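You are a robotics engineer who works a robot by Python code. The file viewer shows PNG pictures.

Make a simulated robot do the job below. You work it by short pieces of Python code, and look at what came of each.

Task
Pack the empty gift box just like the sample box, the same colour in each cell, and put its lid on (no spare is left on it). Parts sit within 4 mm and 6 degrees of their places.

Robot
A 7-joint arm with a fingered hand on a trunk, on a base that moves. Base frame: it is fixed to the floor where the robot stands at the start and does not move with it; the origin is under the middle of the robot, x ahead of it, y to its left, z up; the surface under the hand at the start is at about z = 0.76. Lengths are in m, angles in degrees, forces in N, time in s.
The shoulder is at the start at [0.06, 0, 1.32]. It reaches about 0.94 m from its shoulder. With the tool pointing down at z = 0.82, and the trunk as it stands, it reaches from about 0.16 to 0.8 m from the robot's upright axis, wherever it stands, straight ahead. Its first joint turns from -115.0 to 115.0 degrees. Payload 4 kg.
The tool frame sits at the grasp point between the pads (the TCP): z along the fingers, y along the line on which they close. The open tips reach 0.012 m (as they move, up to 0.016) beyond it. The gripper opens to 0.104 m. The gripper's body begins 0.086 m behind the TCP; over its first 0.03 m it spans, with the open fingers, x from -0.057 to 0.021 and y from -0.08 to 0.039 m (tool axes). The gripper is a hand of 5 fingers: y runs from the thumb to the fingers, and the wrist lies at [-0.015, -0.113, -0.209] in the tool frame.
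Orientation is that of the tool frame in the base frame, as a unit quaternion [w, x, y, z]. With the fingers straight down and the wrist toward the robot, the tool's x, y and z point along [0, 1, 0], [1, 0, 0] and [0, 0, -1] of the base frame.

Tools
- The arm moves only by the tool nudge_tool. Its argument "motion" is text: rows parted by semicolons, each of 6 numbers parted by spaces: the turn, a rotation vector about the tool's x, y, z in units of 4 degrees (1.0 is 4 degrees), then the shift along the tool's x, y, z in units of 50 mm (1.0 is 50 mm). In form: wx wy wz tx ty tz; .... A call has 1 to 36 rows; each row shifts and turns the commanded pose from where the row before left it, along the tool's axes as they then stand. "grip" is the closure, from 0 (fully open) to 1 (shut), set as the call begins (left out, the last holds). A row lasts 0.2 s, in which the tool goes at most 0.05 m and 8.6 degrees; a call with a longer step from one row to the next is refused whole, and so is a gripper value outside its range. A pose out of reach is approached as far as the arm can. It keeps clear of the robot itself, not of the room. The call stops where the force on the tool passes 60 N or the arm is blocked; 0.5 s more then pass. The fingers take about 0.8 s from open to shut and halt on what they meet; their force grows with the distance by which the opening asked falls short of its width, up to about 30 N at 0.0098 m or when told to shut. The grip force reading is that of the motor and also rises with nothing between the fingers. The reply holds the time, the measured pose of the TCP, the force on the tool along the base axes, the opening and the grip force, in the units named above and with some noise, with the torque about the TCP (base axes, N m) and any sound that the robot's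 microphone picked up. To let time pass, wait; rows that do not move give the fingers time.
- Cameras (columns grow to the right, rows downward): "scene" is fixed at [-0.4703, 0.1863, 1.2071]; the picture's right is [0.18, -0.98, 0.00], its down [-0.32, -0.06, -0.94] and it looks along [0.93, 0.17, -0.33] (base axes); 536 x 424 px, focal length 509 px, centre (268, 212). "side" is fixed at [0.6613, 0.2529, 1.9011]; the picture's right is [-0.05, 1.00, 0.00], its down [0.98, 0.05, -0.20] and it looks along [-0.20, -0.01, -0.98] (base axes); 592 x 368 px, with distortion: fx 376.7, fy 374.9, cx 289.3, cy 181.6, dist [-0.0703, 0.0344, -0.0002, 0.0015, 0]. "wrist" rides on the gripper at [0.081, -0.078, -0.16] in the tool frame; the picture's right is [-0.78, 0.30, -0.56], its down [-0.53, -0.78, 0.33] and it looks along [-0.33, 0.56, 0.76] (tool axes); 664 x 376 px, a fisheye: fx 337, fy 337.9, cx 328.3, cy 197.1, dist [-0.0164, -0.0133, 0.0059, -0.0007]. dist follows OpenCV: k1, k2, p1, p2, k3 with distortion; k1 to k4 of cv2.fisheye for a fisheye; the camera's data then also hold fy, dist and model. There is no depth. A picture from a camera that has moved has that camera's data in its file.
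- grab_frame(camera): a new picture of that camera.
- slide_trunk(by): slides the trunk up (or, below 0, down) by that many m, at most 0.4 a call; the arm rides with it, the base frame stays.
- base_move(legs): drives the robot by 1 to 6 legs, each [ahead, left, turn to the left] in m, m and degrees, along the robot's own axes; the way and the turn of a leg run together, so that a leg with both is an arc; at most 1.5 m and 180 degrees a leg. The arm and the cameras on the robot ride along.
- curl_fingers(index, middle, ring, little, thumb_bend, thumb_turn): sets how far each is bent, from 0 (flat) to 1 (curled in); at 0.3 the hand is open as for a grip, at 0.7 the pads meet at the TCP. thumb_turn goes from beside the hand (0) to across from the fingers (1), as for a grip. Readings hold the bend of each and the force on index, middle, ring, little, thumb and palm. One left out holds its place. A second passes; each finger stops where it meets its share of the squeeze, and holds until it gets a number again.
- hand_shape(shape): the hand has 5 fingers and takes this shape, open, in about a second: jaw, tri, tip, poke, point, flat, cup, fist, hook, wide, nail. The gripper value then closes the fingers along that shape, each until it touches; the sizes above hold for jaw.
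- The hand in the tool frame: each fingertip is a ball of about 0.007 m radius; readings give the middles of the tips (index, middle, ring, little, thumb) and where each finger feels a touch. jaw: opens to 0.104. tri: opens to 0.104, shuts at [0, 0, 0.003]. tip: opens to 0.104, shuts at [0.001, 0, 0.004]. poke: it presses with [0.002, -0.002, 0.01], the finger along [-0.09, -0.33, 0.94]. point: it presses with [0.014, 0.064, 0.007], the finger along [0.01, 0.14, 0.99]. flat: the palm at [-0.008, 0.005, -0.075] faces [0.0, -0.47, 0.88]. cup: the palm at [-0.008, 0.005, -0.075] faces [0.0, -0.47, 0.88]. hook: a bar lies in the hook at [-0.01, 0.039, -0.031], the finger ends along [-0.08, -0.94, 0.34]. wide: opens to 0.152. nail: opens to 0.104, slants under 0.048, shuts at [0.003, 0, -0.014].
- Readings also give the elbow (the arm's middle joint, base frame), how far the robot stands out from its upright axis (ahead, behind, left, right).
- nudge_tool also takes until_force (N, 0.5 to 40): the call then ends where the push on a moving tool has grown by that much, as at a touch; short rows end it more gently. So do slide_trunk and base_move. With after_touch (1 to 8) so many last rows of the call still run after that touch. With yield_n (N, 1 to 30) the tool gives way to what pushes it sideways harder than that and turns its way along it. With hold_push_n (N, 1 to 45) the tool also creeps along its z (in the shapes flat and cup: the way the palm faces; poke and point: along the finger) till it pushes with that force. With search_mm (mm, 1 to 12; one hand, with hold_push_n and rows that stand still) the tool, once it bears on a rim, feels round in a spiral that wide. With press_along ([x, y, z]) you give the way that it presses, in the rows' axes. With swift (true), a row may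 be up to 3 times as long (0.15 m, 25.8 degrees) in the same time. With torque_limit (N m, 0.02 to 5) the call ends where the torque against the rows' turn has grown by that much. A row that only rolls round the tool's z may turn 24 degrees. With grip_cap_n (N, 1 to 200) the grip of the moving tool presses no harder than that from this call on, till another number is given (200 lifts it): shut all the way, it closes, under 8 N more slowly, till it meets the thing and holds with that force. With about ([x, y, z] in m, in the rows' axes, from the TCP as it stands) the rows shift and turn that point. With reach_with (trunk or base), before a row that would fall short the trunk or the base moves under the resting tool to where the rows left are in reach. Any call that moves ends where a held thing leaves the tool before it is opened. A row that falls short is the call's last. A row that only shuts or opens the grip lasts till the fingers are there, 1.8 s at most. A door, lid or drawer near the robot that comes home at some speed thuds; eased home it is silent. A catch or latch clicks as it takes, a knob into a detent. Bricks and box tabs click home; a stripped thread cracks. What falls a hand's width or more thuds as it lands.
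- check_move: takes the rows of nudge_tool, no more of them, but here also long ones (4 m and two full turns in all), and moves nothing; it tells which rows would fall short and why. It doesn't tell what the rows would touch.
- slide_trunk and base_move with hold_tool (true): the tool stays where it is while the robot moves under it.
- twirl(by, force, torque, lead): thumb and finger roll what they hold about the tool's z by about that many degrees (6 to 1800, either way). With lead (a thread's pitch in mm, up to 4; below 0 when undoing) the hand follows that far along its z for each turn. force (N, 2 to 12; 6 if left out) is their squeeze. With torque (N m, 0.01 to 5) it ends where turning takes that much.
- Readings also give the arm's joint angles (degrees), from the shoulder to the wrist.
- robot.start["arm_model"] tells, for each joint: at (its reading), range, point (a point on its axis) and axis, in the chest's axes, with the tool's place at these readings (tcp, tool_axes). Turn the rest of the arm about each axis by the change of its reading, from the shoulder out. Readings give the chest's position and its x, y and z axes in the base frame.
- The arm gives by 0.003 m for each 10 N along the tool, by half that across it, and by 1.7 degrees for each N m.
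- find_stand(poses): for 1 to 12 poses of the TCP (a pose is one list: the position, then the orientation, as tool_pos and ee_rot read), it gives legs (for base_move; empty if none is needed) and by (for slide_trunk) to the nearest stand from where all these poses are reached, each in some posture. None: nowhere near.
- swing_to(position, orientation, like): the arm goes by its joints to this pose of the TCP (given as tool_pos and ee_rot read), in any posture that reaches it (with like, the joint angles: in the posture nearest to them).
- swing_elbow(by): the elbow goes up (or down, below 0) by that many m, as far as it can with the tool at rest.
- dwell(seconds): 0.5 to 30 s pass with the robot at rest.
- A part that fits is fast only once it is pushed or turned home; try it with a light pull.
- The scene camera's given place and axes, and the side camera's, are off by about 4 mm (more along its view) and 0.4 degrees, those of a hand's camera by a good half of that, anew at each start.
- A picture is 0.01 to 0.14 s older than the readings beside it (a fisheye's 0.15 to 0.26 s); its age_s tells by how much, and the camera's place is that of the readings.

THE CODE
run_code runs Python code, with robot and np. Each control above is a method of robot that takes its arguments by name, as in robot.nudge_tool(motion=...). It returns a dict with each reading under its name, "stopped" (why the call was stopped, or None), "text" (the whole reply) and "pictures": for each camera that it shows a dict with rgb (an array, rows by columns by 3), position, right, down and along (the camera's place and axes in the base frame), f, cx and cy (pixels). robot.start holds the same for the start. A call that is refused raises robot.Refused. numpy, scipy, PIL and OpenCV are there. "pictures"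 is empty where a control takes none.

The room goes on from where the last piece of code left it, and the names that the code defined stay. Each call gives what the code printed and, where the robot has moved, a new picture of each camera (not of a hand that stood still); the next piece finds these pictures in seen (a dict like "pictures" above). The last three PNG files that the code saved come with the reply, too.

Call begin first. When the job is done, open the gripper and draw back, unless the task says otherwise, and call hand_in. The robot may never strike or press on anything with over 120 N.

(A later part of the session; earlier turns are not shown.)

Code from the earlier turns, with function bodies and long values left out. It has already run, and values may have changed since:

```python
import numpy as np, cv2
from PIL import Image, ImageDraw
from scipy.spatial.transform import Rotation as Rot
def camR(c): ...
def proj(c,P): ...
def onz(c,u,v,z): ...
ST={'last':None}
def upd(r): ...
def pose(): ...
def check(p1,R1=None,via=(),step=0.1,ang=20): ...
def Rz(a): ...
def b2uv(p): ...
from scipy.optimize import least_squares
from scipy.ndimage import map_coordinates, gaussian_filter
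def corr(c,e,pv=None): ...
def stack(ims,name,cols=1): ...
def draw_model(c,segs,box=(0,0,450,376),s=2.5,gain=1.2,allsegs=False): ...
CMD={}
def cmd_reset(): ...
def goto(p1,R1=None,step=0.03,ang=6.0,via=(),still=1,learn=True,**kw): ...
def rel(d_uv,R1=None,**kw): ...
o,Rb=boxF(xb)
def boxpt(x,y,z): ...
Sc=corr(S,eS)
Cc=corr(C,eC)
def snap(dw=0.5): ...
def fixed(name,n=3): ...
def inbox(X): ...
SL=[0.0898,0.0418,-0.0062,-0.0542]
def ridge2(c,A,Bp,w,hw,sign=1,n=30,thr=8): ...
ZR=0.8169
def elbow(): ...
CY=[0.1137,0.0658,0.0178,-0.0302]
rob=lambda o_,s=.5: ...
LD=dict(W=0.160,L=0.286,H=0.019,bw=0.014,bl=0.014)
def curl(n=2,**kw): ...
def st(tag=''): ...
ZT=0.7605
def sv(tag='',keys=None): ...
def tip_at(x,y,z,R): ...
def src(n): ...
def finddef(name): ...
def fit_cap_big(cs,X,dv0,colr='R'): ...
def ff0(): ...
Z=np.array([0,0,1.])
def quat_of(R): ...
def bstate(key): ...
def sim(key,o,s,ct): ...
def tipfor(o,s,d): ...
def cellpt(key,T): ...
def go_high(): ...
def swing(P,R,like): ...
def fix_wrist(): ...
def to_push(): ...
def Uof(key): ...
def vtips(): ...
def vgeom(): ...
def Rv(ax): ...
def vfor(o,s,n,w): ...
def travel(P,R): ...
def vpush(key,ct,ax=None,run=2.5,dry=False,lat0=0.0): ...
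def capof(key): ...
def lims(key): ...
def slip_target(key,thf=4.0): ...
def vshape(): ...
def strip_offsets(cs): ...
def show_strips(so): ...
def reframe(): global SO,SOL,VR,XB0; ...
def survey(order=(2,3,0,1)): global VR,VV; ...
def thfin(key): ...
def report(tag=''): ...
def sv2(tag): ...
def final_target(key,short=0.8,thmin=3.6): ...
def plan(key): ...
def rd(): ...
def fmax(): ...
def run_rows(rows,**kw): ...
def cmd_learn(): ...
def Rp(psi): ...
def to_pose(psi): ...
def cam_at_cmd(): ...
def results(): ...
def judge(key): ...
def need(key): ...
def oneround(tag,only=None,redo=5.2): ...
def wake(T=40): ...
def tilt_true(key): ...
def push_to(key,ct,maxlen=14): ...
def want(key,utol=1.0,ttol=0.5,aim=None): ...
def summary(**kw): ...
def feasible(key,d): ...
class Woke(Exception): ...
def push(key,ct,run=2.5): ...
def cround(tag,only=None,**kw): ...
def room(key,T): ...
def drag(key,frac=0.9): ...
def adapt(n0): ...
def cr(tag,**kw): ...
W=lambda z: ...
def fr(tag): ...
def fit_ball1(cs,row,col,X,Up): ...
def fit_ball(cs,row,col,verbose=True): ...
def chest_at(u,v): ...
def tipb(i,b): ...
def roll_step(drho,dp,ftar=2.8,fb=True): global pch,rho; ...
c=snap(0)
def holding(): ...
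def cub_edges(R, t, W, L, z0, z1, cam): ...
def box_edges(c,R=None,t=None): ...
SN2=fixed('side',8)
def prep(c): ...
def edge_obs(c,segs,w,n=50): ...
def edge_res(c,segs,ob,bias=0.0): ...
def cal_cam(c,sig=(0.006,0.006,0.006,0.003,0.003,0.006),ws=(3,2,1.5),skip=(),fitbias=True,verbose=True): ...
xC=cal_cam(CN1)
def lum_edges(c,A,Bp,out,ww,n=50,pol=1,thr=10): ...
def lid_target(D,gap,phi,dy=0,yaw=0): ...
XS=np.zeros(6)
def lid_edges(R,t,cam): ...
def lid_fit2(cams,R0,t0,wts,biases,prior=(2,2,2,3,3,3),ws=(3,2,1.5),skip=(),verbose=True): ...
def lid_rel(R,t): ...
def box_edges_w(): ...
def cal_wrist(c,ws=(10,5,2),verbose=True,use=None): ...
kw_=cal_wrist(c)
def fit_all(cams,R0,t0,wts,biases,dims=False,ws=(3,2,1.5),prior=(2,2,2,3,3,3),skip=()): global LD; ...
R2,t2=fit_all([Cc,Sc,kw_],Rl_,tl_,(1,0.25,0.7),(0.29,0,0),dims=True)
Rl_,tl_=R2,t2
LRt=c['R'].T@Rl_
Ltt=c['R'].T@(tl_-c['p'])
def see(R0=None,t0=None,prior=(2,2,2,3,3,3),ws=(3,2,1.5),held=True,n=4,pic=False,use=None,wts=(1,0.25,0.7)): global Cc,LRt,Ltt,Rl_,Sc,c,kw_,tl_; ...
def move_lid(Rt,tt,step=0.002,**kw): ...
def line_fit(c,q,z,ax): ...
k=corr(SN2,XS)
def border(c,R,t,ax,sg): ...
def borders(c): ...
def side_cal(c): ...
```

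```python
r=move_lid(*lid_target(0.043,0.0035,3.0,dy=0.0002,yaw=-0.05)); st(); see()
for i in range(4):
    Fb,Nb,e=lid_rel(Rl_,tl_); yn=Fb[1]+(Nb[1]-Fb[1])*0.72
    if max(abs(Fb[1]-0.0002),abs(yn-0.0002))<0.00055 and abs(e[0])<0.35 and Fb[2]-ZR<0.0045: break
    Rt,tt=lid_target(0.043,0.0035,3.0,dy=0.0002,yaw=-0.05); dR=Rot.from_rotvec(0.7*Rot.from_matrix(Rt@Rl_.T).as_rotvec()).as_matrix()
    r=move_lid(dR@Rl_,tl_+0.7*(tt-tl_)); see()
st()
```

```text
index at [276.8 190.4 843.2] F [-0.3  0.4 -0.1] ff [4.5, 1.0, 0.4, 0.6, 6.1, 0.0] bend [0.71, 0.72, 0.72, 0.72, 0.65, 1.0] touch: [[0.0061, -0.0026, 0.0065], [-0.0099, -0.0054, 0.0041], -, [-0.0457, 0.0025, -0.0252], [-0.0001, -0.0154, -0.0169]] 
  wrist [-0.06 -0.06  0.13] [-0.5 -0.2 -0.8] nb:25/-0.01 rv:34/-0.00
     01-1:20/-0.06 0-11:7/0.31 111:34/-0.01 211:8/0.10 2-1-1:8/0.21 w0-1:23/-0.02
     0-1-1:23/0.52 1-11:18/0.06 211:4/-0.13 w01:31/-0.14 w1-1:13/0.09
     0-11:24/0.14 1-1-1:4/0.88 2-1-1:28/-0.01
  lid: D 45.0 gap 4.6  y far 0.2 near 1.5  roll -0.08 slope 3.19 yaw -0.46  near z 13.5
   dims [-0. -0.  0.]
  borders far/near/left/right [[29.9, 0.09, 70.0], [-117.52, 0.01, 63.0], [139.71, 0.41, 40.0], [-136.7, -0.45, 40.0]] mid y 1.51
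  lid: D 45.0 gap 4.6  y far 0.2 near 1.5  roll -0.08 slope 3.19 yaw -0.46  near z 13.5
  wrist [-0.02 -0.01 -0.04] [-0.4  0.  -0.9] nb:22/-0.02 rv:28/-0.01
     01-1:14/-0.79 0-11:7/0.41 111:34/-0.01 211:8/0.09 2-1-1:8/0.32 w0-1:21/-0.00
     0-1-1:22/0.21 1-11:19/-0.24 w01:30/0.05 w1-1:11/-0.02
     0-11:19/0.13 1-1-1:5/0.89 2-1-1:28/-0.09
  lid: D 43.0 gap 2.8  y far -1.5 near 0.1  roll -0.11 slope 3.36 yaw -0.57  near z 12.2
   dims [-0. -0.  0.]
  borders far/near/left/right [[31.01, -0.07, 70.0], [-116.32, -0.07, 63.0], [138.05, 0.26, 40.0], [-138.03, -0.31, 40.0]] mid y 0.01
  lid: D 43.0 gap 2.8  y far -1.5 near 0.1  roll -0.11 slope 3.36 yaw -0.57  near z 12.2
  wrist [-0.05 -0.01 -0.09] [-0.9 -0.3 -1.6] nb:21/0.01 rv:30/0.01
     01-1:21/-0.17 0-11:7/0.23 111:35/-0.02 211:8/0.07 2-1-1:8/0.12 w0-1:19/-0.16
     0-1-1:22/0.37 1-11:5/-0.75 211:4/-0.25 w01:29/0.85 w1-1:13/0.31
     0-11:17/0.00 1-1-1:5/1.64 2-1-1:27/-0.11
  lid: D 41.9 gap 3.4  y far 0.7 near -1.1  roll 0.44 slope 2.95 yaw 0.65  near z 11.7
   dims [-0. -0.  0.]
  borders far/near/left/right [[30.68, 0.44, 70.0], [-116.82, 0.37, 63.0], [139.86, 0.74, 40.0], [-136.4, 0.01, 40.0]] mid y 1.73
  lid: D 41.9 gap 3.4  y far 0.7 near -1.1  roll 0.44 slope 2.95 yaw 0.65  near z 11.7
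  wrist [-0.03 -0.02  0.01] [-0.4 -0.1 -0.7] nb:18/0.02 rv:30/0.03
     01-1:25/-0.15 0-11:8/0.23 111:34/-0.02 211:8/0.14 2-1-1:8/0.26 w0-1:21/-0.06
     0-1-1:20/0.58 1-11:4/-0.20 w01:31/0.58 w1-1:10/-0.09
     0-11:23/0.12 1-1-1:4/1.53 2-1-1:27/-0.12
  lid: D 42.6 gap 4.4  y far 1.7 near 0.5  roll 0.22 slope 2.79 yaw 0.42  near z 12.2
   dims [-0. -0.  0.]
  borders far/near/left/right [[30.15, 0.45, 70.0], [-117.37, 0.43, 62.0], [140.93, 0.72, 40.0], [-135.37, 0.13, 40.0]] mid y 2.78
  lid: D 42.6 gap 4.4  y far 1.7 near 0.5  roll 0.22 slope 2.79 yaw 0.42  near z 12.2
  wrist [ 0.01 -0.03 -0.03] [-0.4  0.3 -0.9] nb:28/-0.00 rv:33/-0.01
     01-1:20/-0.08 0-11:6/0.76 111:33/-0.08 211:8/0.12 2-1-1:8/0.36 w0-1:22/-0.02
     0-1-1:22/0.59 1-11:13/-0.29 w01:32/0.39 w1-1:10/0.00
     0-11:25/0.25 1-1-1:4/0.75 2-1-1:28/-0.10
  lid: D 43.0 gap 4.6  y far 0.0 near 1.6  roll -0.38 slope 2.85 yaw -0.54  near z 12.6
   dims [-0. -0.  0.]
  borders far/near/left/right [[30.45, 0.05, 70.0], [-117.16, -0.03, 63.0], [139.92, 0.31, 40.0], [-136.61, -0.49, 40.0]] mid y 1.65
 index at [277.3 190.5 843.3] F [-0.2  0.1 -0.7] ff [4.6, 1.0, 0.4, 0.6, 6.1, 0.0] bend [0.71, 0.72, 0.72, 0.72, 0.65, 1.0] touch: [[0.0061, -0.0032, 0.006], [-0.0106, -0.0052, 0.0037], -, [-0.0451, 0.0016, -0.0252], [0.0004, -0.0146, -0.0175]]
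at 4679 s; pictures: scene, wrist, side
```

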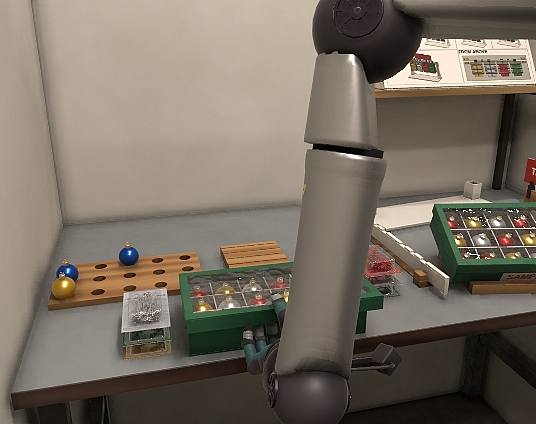

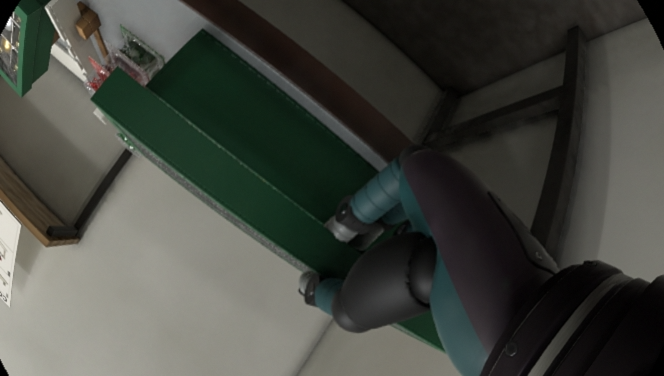

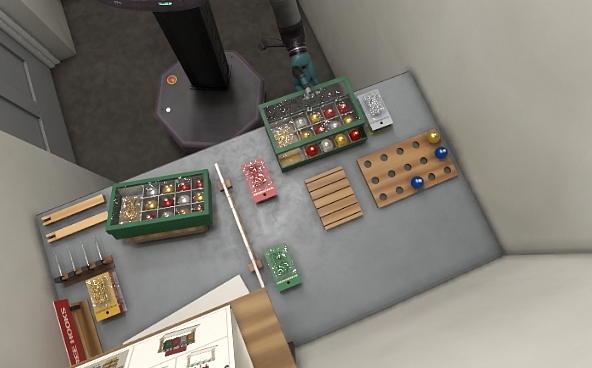

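```python
Cb=Cc; Sb=Sc
r=curl(2,thumb_bend=0.35); st('thumb off'); print(ST['last']['fingertips'])
Rg,tg=lid_target(0.043,0.0,4.8)
see(Rg,tg,held=False,wts=(1,0.5,0.3),ws=(4,2,1.5))
def crop(k,box,s,g=1.4): im=Image.fromarray(np.clip(k['rgb']*g,0,255).astype(np.uint8)).crop(box); return im.resize((int(im.width*s),int(im.height*s)),Image.BICUBIC)
stack([crop(Cb,(172,255,302,345),7),crop(Cc,(172,255,302,345),7),crop(Sb,(255,72,385,175),7,1.2),crop(Sc,(255,72,385,175),7,1.2)],'a.png',2)
```

```text
thumb off index at [274.5 189.6 847.5] F [ 0.2  0.1 -0.1] ff [0.2, 0.0, 0.0, 0.0, 0.0, 0.0] bend [0.71, 0.72, 0.72, 0.72, 0.46, 1.0]  
[[0.006, -0.0027, 0.0024], [-0.0106, 0.0013, 0.0019], [-0.0264, -0.0019, -0.0002], [-0.0443, 0.001, -0.0117], [-0.0041, -0.0447, 0.0031]]
  wrist [-0.02 -0.11 -0.2 ] [ 1.2 -0.8 -1.7] nb:27/0.03 rv:37/-0.04 rt:5/0.25 nti:26/-0.02
     01-1:18/0.10 0-11:8/1.14 111:32/-0.02 211:8/-0.02 2-1-1:9/0.25 w0-1:20/-0.04
     0-1-1:24/0.42 11-1:4/1.03 1-11:19/-0.02 211:5/0.15 2-1-1:4/0.33 w01:33/0.13 w1-1:16/-0.32
     11-1:36/0.22 1-1-1:21/0.41 2-1-1:29/-1.43
  lid: D 48.9 gap 1.2  y far -0.6 near 1.8  roll 0.01 slope 6.22 yaw -0.84  near z 18.7
   dims [-0.  0.  0.]
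  borders far/near/left/right [[26.87, -0.53, 70.0], [-119.94, -0.71, 64.0], [139.15, -0.42, 40.0], [-137.01, -0.95, 40.0]] mid y 1.07
at 4681 s; pictures: scene, wrist, side, a.png
```

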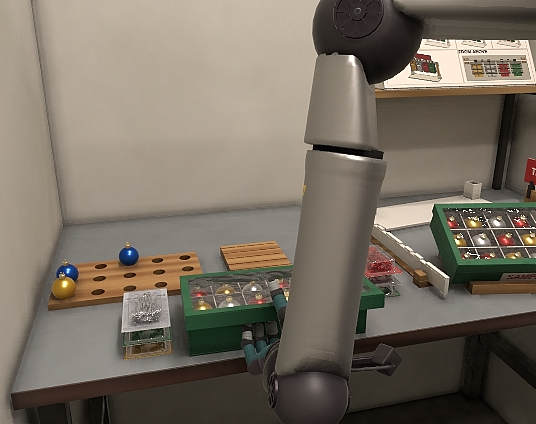

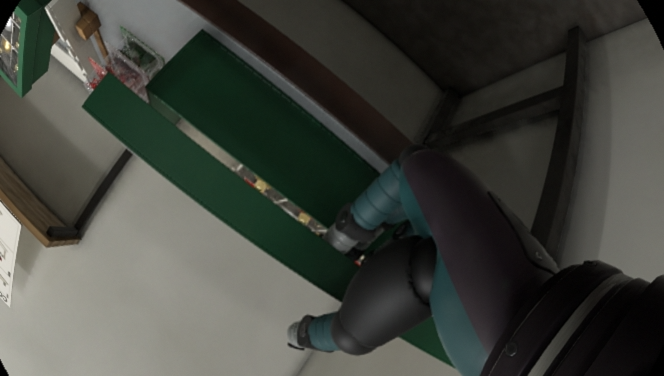

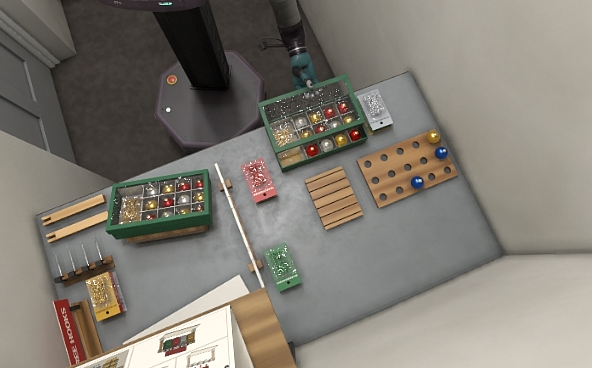

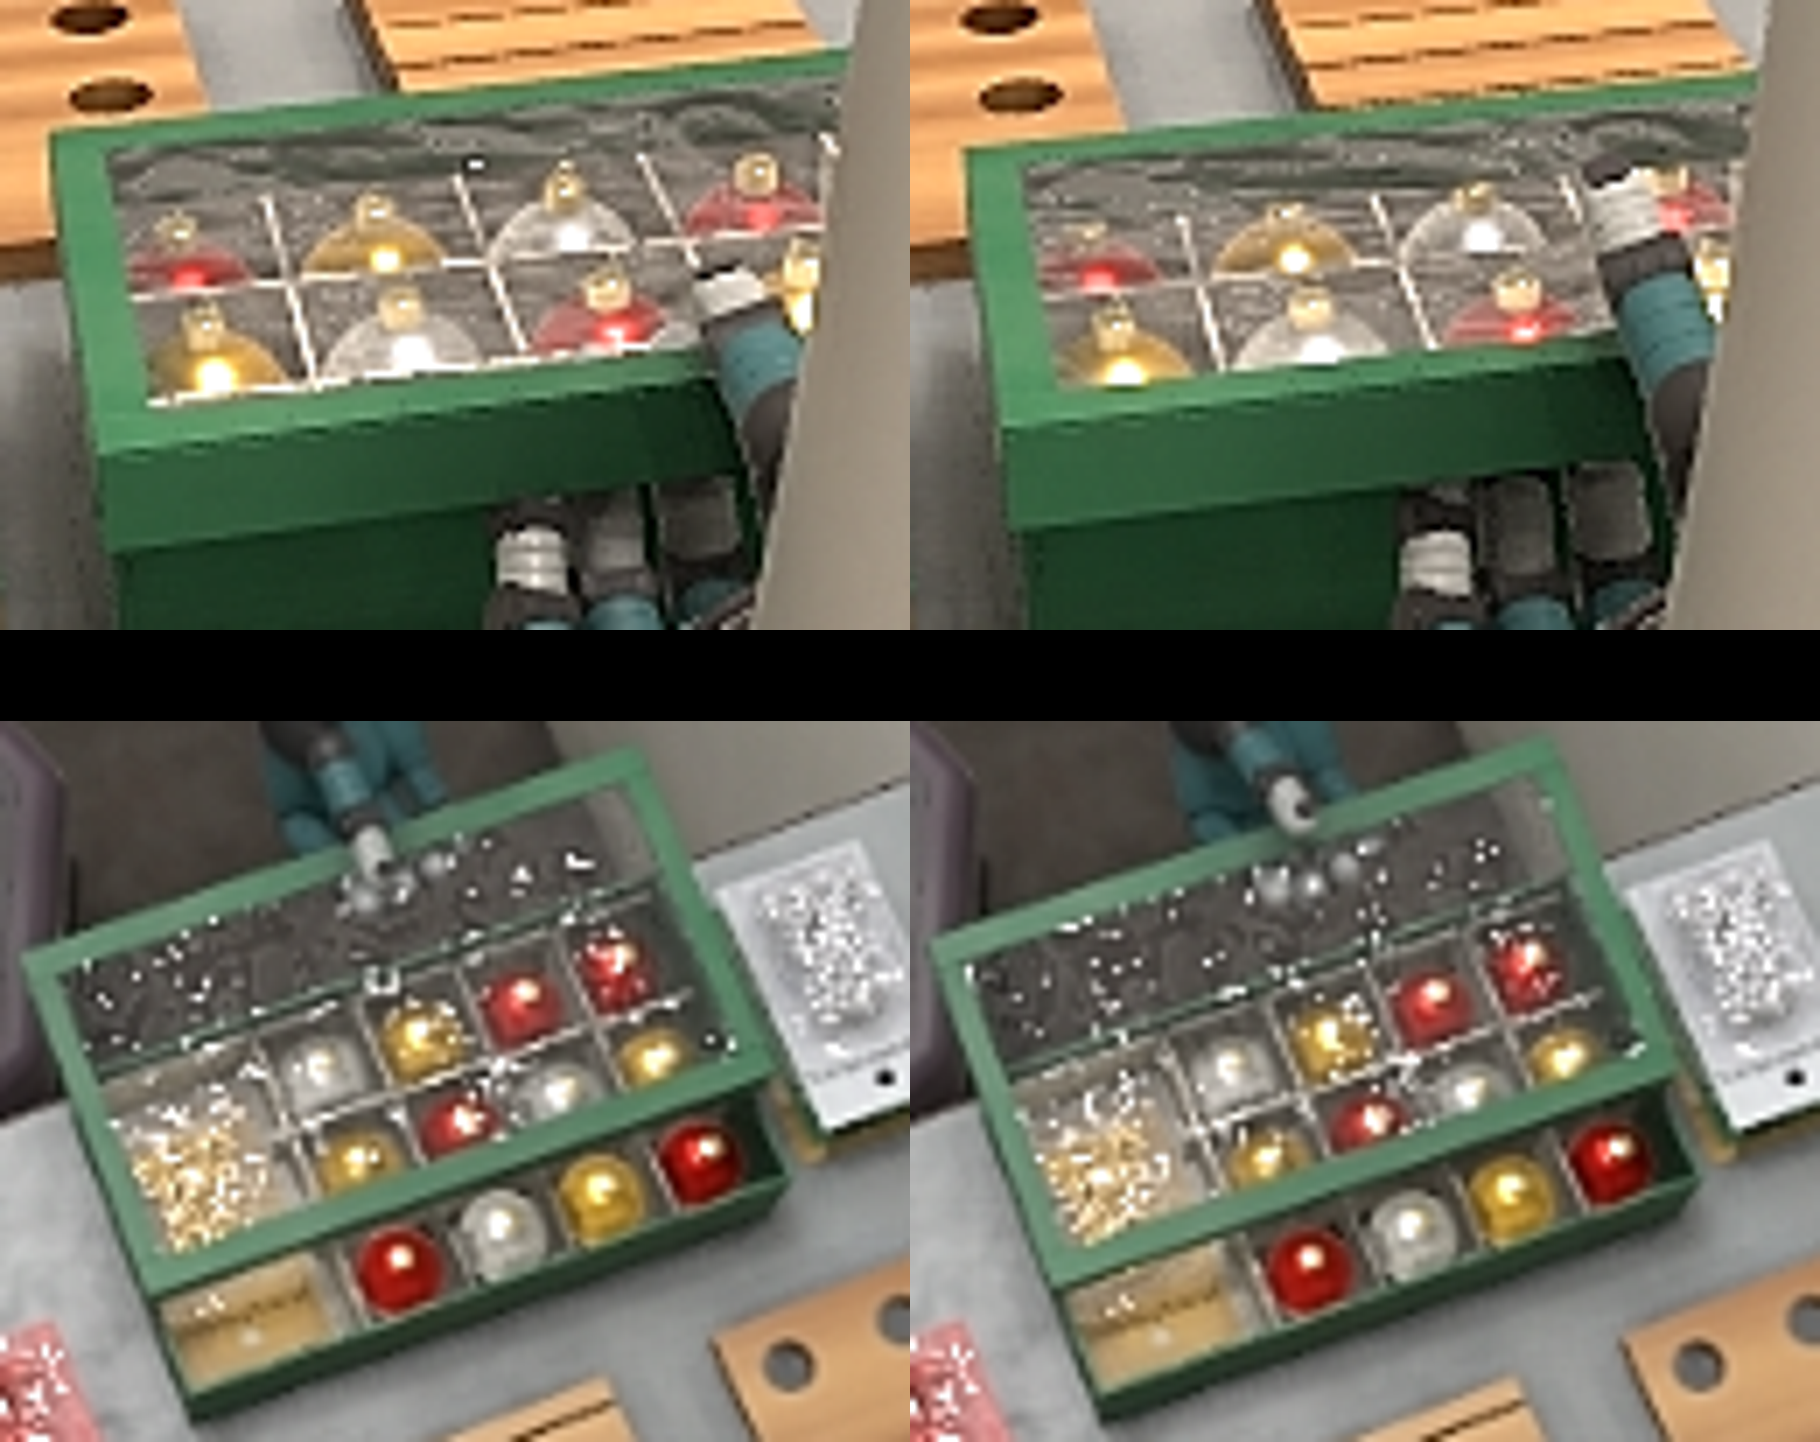

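```python
def lid_rest(D,phi,y=0,yaw=0): return lid_target(D,0.0,phi,y,yaw)
r=rel([0,0,-0.021],step=0.0015,until_force=2.5,still=2,learn=False); st('lower'); elbow()
see(*lid_rest(0.046,-2.5,0,-0.4),held=False,wts=(1,0.5,0.3),ws=(5,3,1.5),use=('nb','rv'),pic=True)
```

```text
lower index at [272.2 190.1 825.8] F [ 0.2 -0.2 -0.2] ff [0.2, 0.1, 0.0, 0.1, 0.0, 0.0] bend [0.71, 0.72, 0.72, 0.72, 0.46, 1.0]  
  elbow [0.093 0.151 1.198] [-82.5, 102.2, 14.7, 73.6, -119.0, 83.2, -14.7]
  wrist [-0.03  0.02  0.01] [-0.3 -0.7 -0. ] rv:20/-0.01
     01-1:21/0.09 0-11:13/0.11 111:33/-0.03 211:8/-0.07 2-1-1:8/0.02 w0-1:11/-0.35
     0-1-1:22/0.21 1-11:13/-0.18 211:7/-0.01 2-1-1:5/0.19 w01:40/-0.10 w1-1:14/-0.14
     0-11:35/0.76 111:4/-0.86 2-1-1:27/-1.34
  lid: D 51.6 gap 3.3  y far -0.7 near 1.0  roll -0.11 slope -2.76 yaw -0.59  near z -4.4
   dims [ 0.  0. -0.]
  borders far/near/left/right [[22.1, -0.35, 70.0], [-126.7, -0.5, 63.0], [137.88, -0.69, 40.0], [-137.68, -0.93, 40.0]] mid y 0.10
at 4684 s; pictures: scene, wrist, side, a.png, b.png
```

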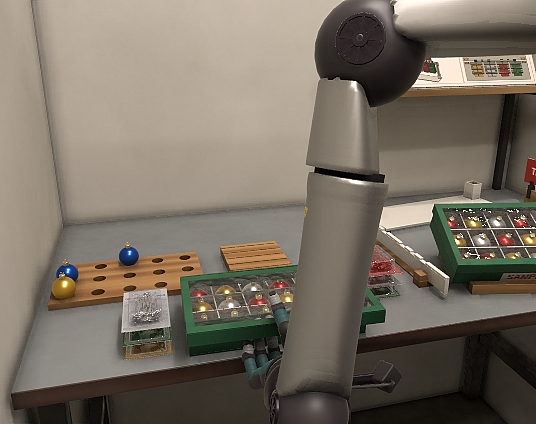

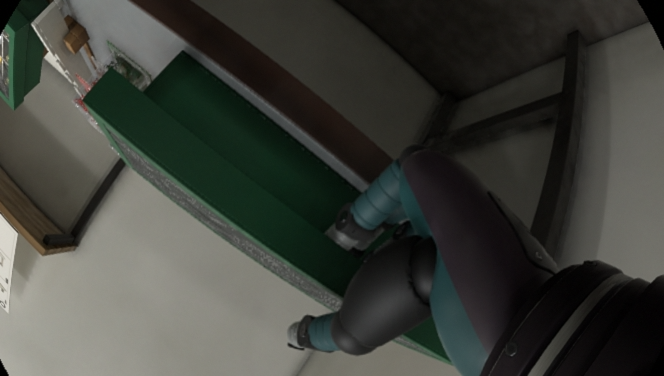

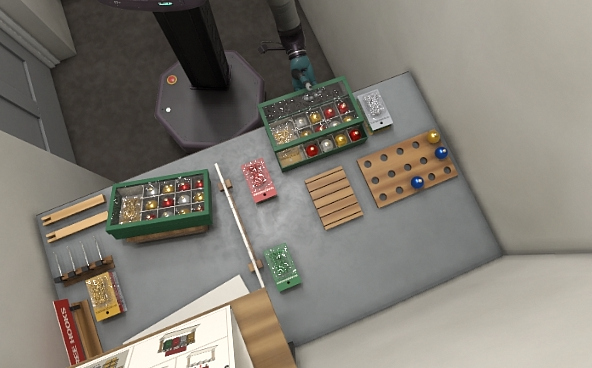

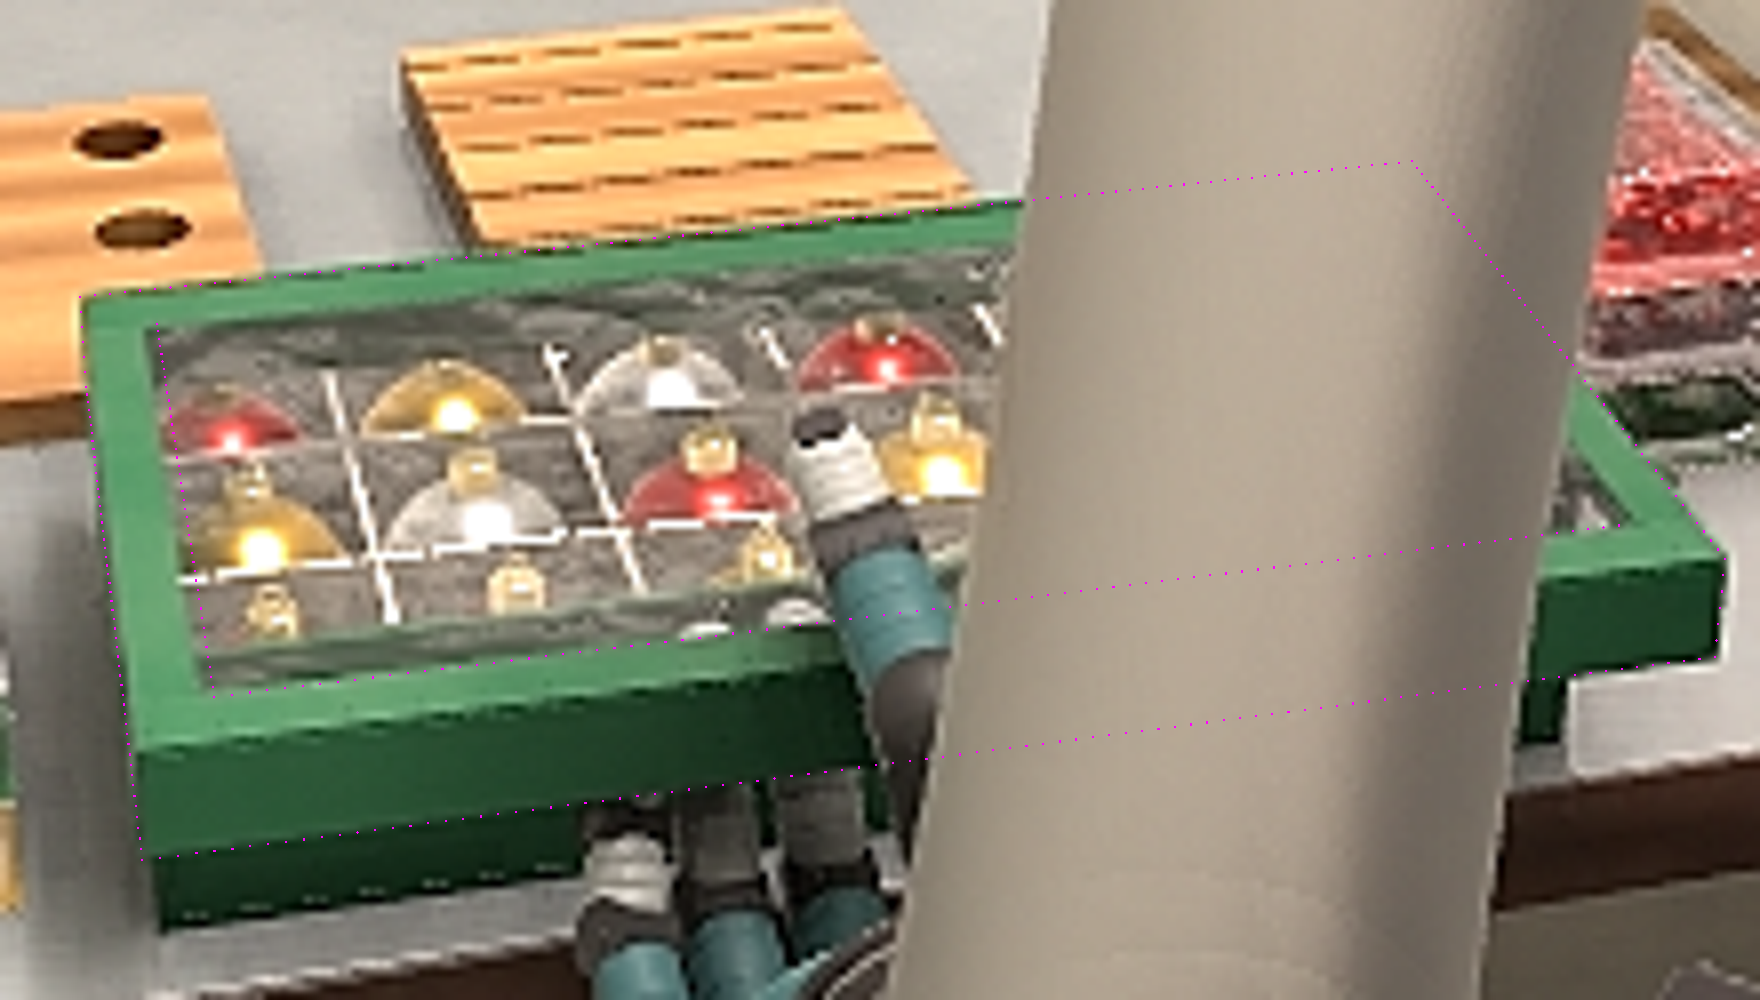

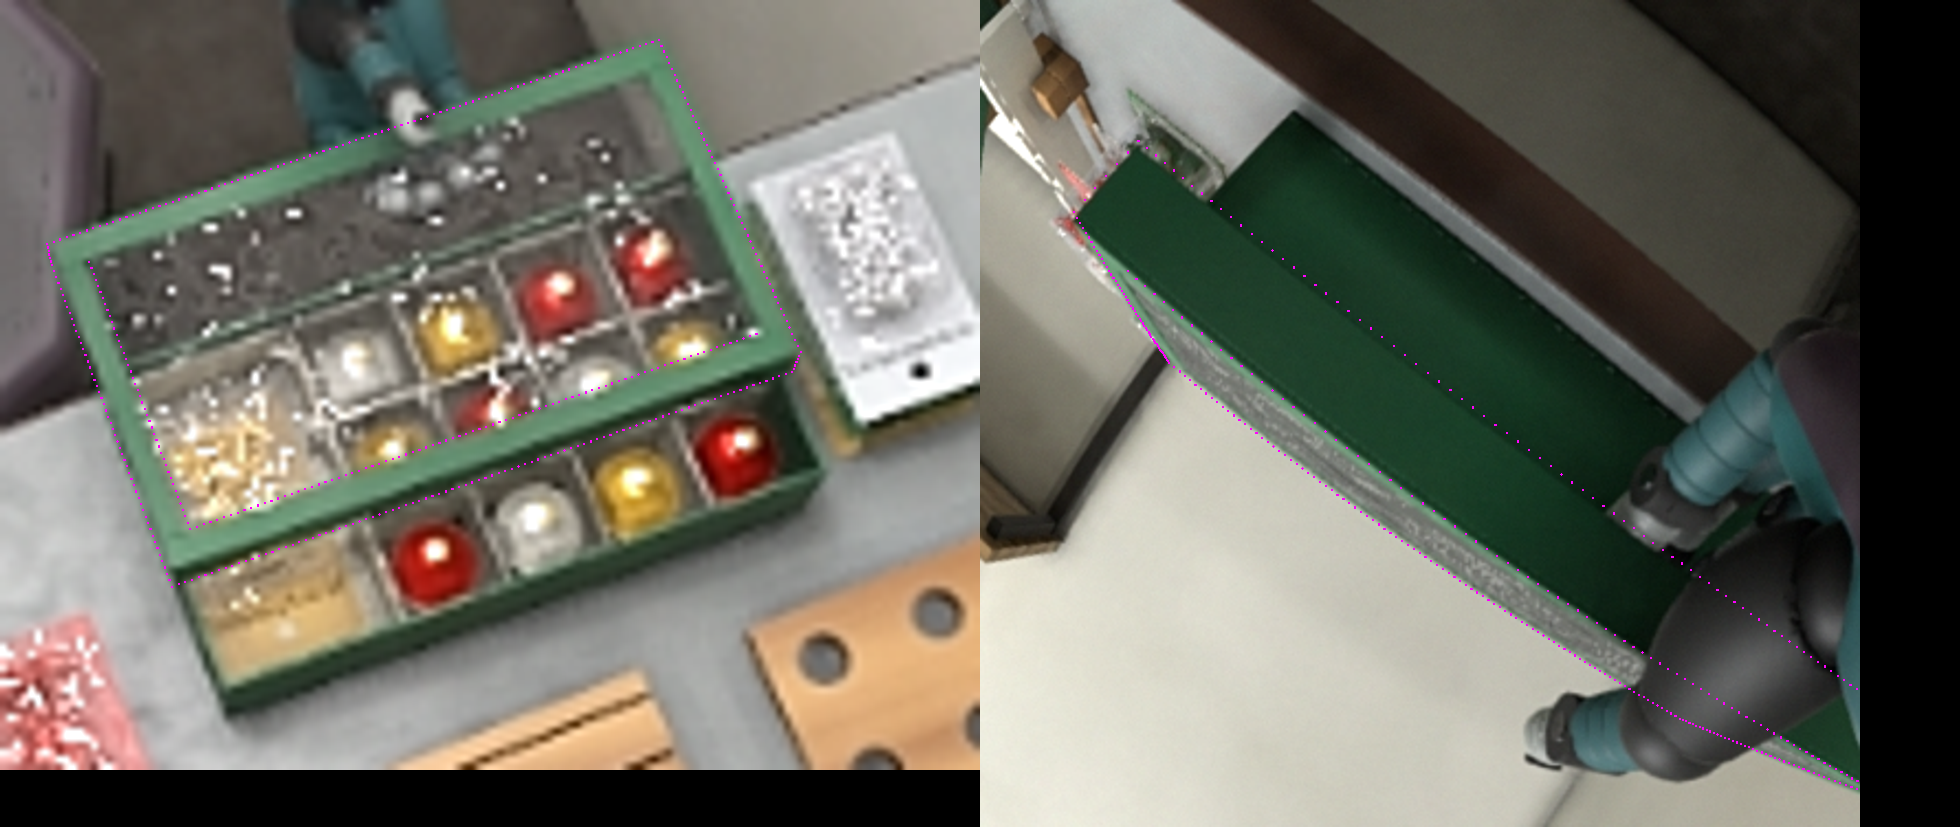

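```python
print(check(CMD['p']+[0,0,-0.048],CMD['R'],step=0.01).split('\n')[0])
r=rel([0.002,0,-0.016],step=0.0015,until_force=2.5,still=2,learn=False); st('lower')
see(*lid_rest(0.052,-9,0,-0.3),held=False,wts=(1,0.5,0.2),ws=(6,3,1.5),use=('nb','rv'))
r=rel([0.0,0,-0.012],step=0.0015,until_force=2.5,still=2,learn=False); st('lower'); elbow()
see(held=False,wts=(1,0.5,0.2),ws=(4,2,1.5),use=('nb','rv'),pic=True)
```

```text
would fall short: row 3, 4, 5 (row 3: the arm would meet the robot's body; short by 0.005 m and 0.0 degrees; the last pose is in reach with the trunk moved by -0.05 m; with reach_with the robot looks for a place from which the rows are in reach)
lower index at [275.8 192.1 809.3] F [ 0.2  0.1 -0.1] ff [0.1, 0.0, 0.0, 0.0, 0.0, 0.1] bend [0.71, 0.72, 0.72, 0.72, 0.46, 1.0]  
  wrist [-0.   -0.   -0.06] [-0.2 -0.  -0.6] nb:19/0.00
     01-1:21/0.14 0-11:15/-0.00 111:33/0.01 211:8/-0.10 2-1-1:8/0.12 w0-1:12/-0.12
     0-1-1:19/-0.02 1-11:15/-0.44 211:7/-0.00 2-1-1:4/0.04 w01:44/-0.21 w1-1:11/-0.37
     0-11:37/-0.84 111:39/-3.20 2-1-1:21/-2.07 w0-1:17/2.46
  lid: D 52.1 gap 4.6  y far -0.5 near 0.5  roll 0.02 slope -10.23 yaw -0.35  near z -24.0
   dims [ 0.  0. -0.]
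  borders far/near/left/right [[19.86, -0.34, 70.0], [-128.98, -0.52, 63.0], [137.51, -0.88, 40.0], [-137.53, -0.84, 40.0]] mid y -0.01
lower index at [275.5 189.5 797.1] F [ 0.1 -0.  -0.6] ff [0.1, 0.0, 0.1, 0.0, 0.1, 0.0] bend [0.71, 0.72, 0.72, 0.72, 0.43, 1.0]  
  elbow [0.08  0.153 1.17 ] [-84.7, 106.1, 12.3, 68.0, -116.9, 80.4, -14.7]
Traceback (most recent call last):
  File "code246", line 5, in <module>
    see(held=False,wts=(1,0.5,0.2),ws=(4,2,1.5),use=('nb','rv'),pic=True)
    ~~~^^^^^^^^^^^^^^^^^^^^^^^^^^^^^^^^^^^^^^^^^^^^^^^^^^^^^^^^^^^^^^^^^^
  File "code239", line 7, in cal_wrist
    k=corr(c,x); ob=edge_obs(k,segs,w); x=least_squares(lambda x:np.r_[rob(np.concatenate(edge_res(corr(c,x),segs,ob)),.4),x/sg*0.6],x,x_scale=sg).x
                                          ~~~~~~~~~~~~~^^^^^^^^^^^^^^^^^^^^^^^^^^^^^^^^^^^^^^^^^^^^^^^^^^^^^^^^^^^^^^^^^^^^^^^^^^^^^^^^^^^^^^^^^^^
  File "code239", line 7, in <lambda>
    k=corr(c,x); ob=edge_obs(k,segs,w); x=least_squares(lambda x:np.r_[rob(np.concatenate(edge_res(corr(c,x),segs,ob)),.4),x/sg*0.6],x,x_scale=sg).x
                                                                           ~~~~~~~~~~~~~~^^^^^^^^^^^^^^^^^^^^^^^^^^^^^
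ValueError: need at least one array to concatenate
at 4689 s; pictures: scene, wrist, side
```

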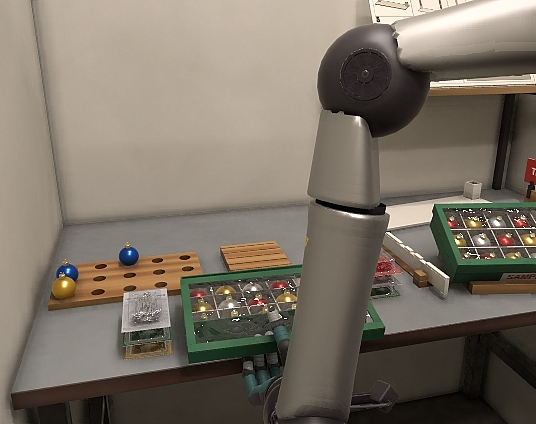

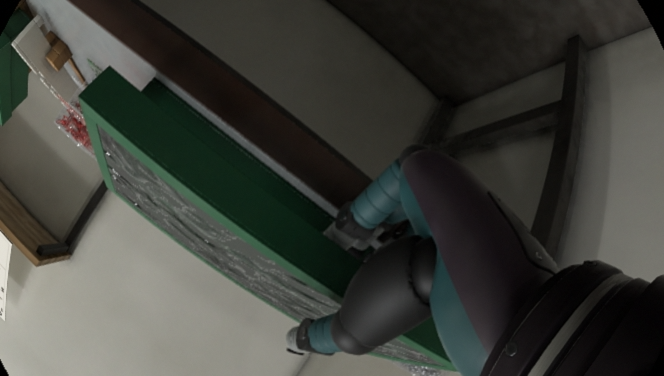

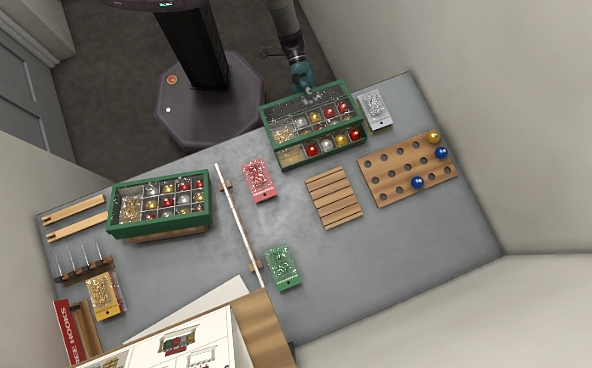

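```python
_cw=cal_wrist
def cal_wrist(c,**kw):
    try: return _cw(c,**kw)
    except ValueError: return c
r=curl(3,thumb_bend=0.15); st('thumb wide'); p_,R_=pose(); print(b2uv(p_+R_@np.array(ST['last']['fingertips'][4])))
r=upd(robot.slide_trunk(by=-0.019,until_force=2.5)); cmd_reset(); st('trunk'); p_,R_=pose(); print([(b2uv(p_+R_@np.array(t))*1000).round(0) for t in ST['last']['fingertips']])
see(held=False,wts=(1,0.5,0.05),ws=(4,2,1.5),use=('nb','rv'),pic=True)
```

```text
thumb wide index at [275.7 189.5 797.1] F [ 0.1 -0.1  0.1] ff [0.1, 0.1, 0.0, 0.0, 0.0, 0.1] bend [0.71, 0.72, 0.72, 0.72, 0.16, 1.0]  
[0.2477 0.2078 0.8582]
trunk index at [276.1 190.6 776.9] F [-0.7 -0.3  0.8] ff [0.0, 0.1, 0.0, 0.0, 0.0, 0.1] bend [0.71, 0.72, 0.72, 0.72, 0.18, 1.0]  
[array([276., 191., 777.]), array([277., 207., 774.]), array([274., 223., 775.]), array([265., 241., 767.]), array([249., 209., 840.])]
     01-1:22/0.13 0-11:15/-0.03 111:36/0.04 211:8/-0.13 2-1-1:8/0.18
     0-1-1:19/0.04 11-1:6/1.59 1-11:34/-0.23 211:7/-0.12 2-1-1:5/0.10 w01:44/-0.56 w1-1:13/-0.06
     0-11:27/-1.07 w0-1:15/3.74
  lid: D 54.1 gap 6.4  y far -0.4 near 0.4  roll -0.02 slope -14.05 yaw -0.30  near z -32.7
   dims [ 0.  0. -0.]
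  borders far/near/left/right [[17.64, -0.41, 70.0], [-130.68, -0.55, 66.0], [136.98, -1.35, 40.0], [-137.64, -0.91, 40.0]] mid y -0.33
at 4694 s; pictures: scene, wrist, side, a.png, b.png
```

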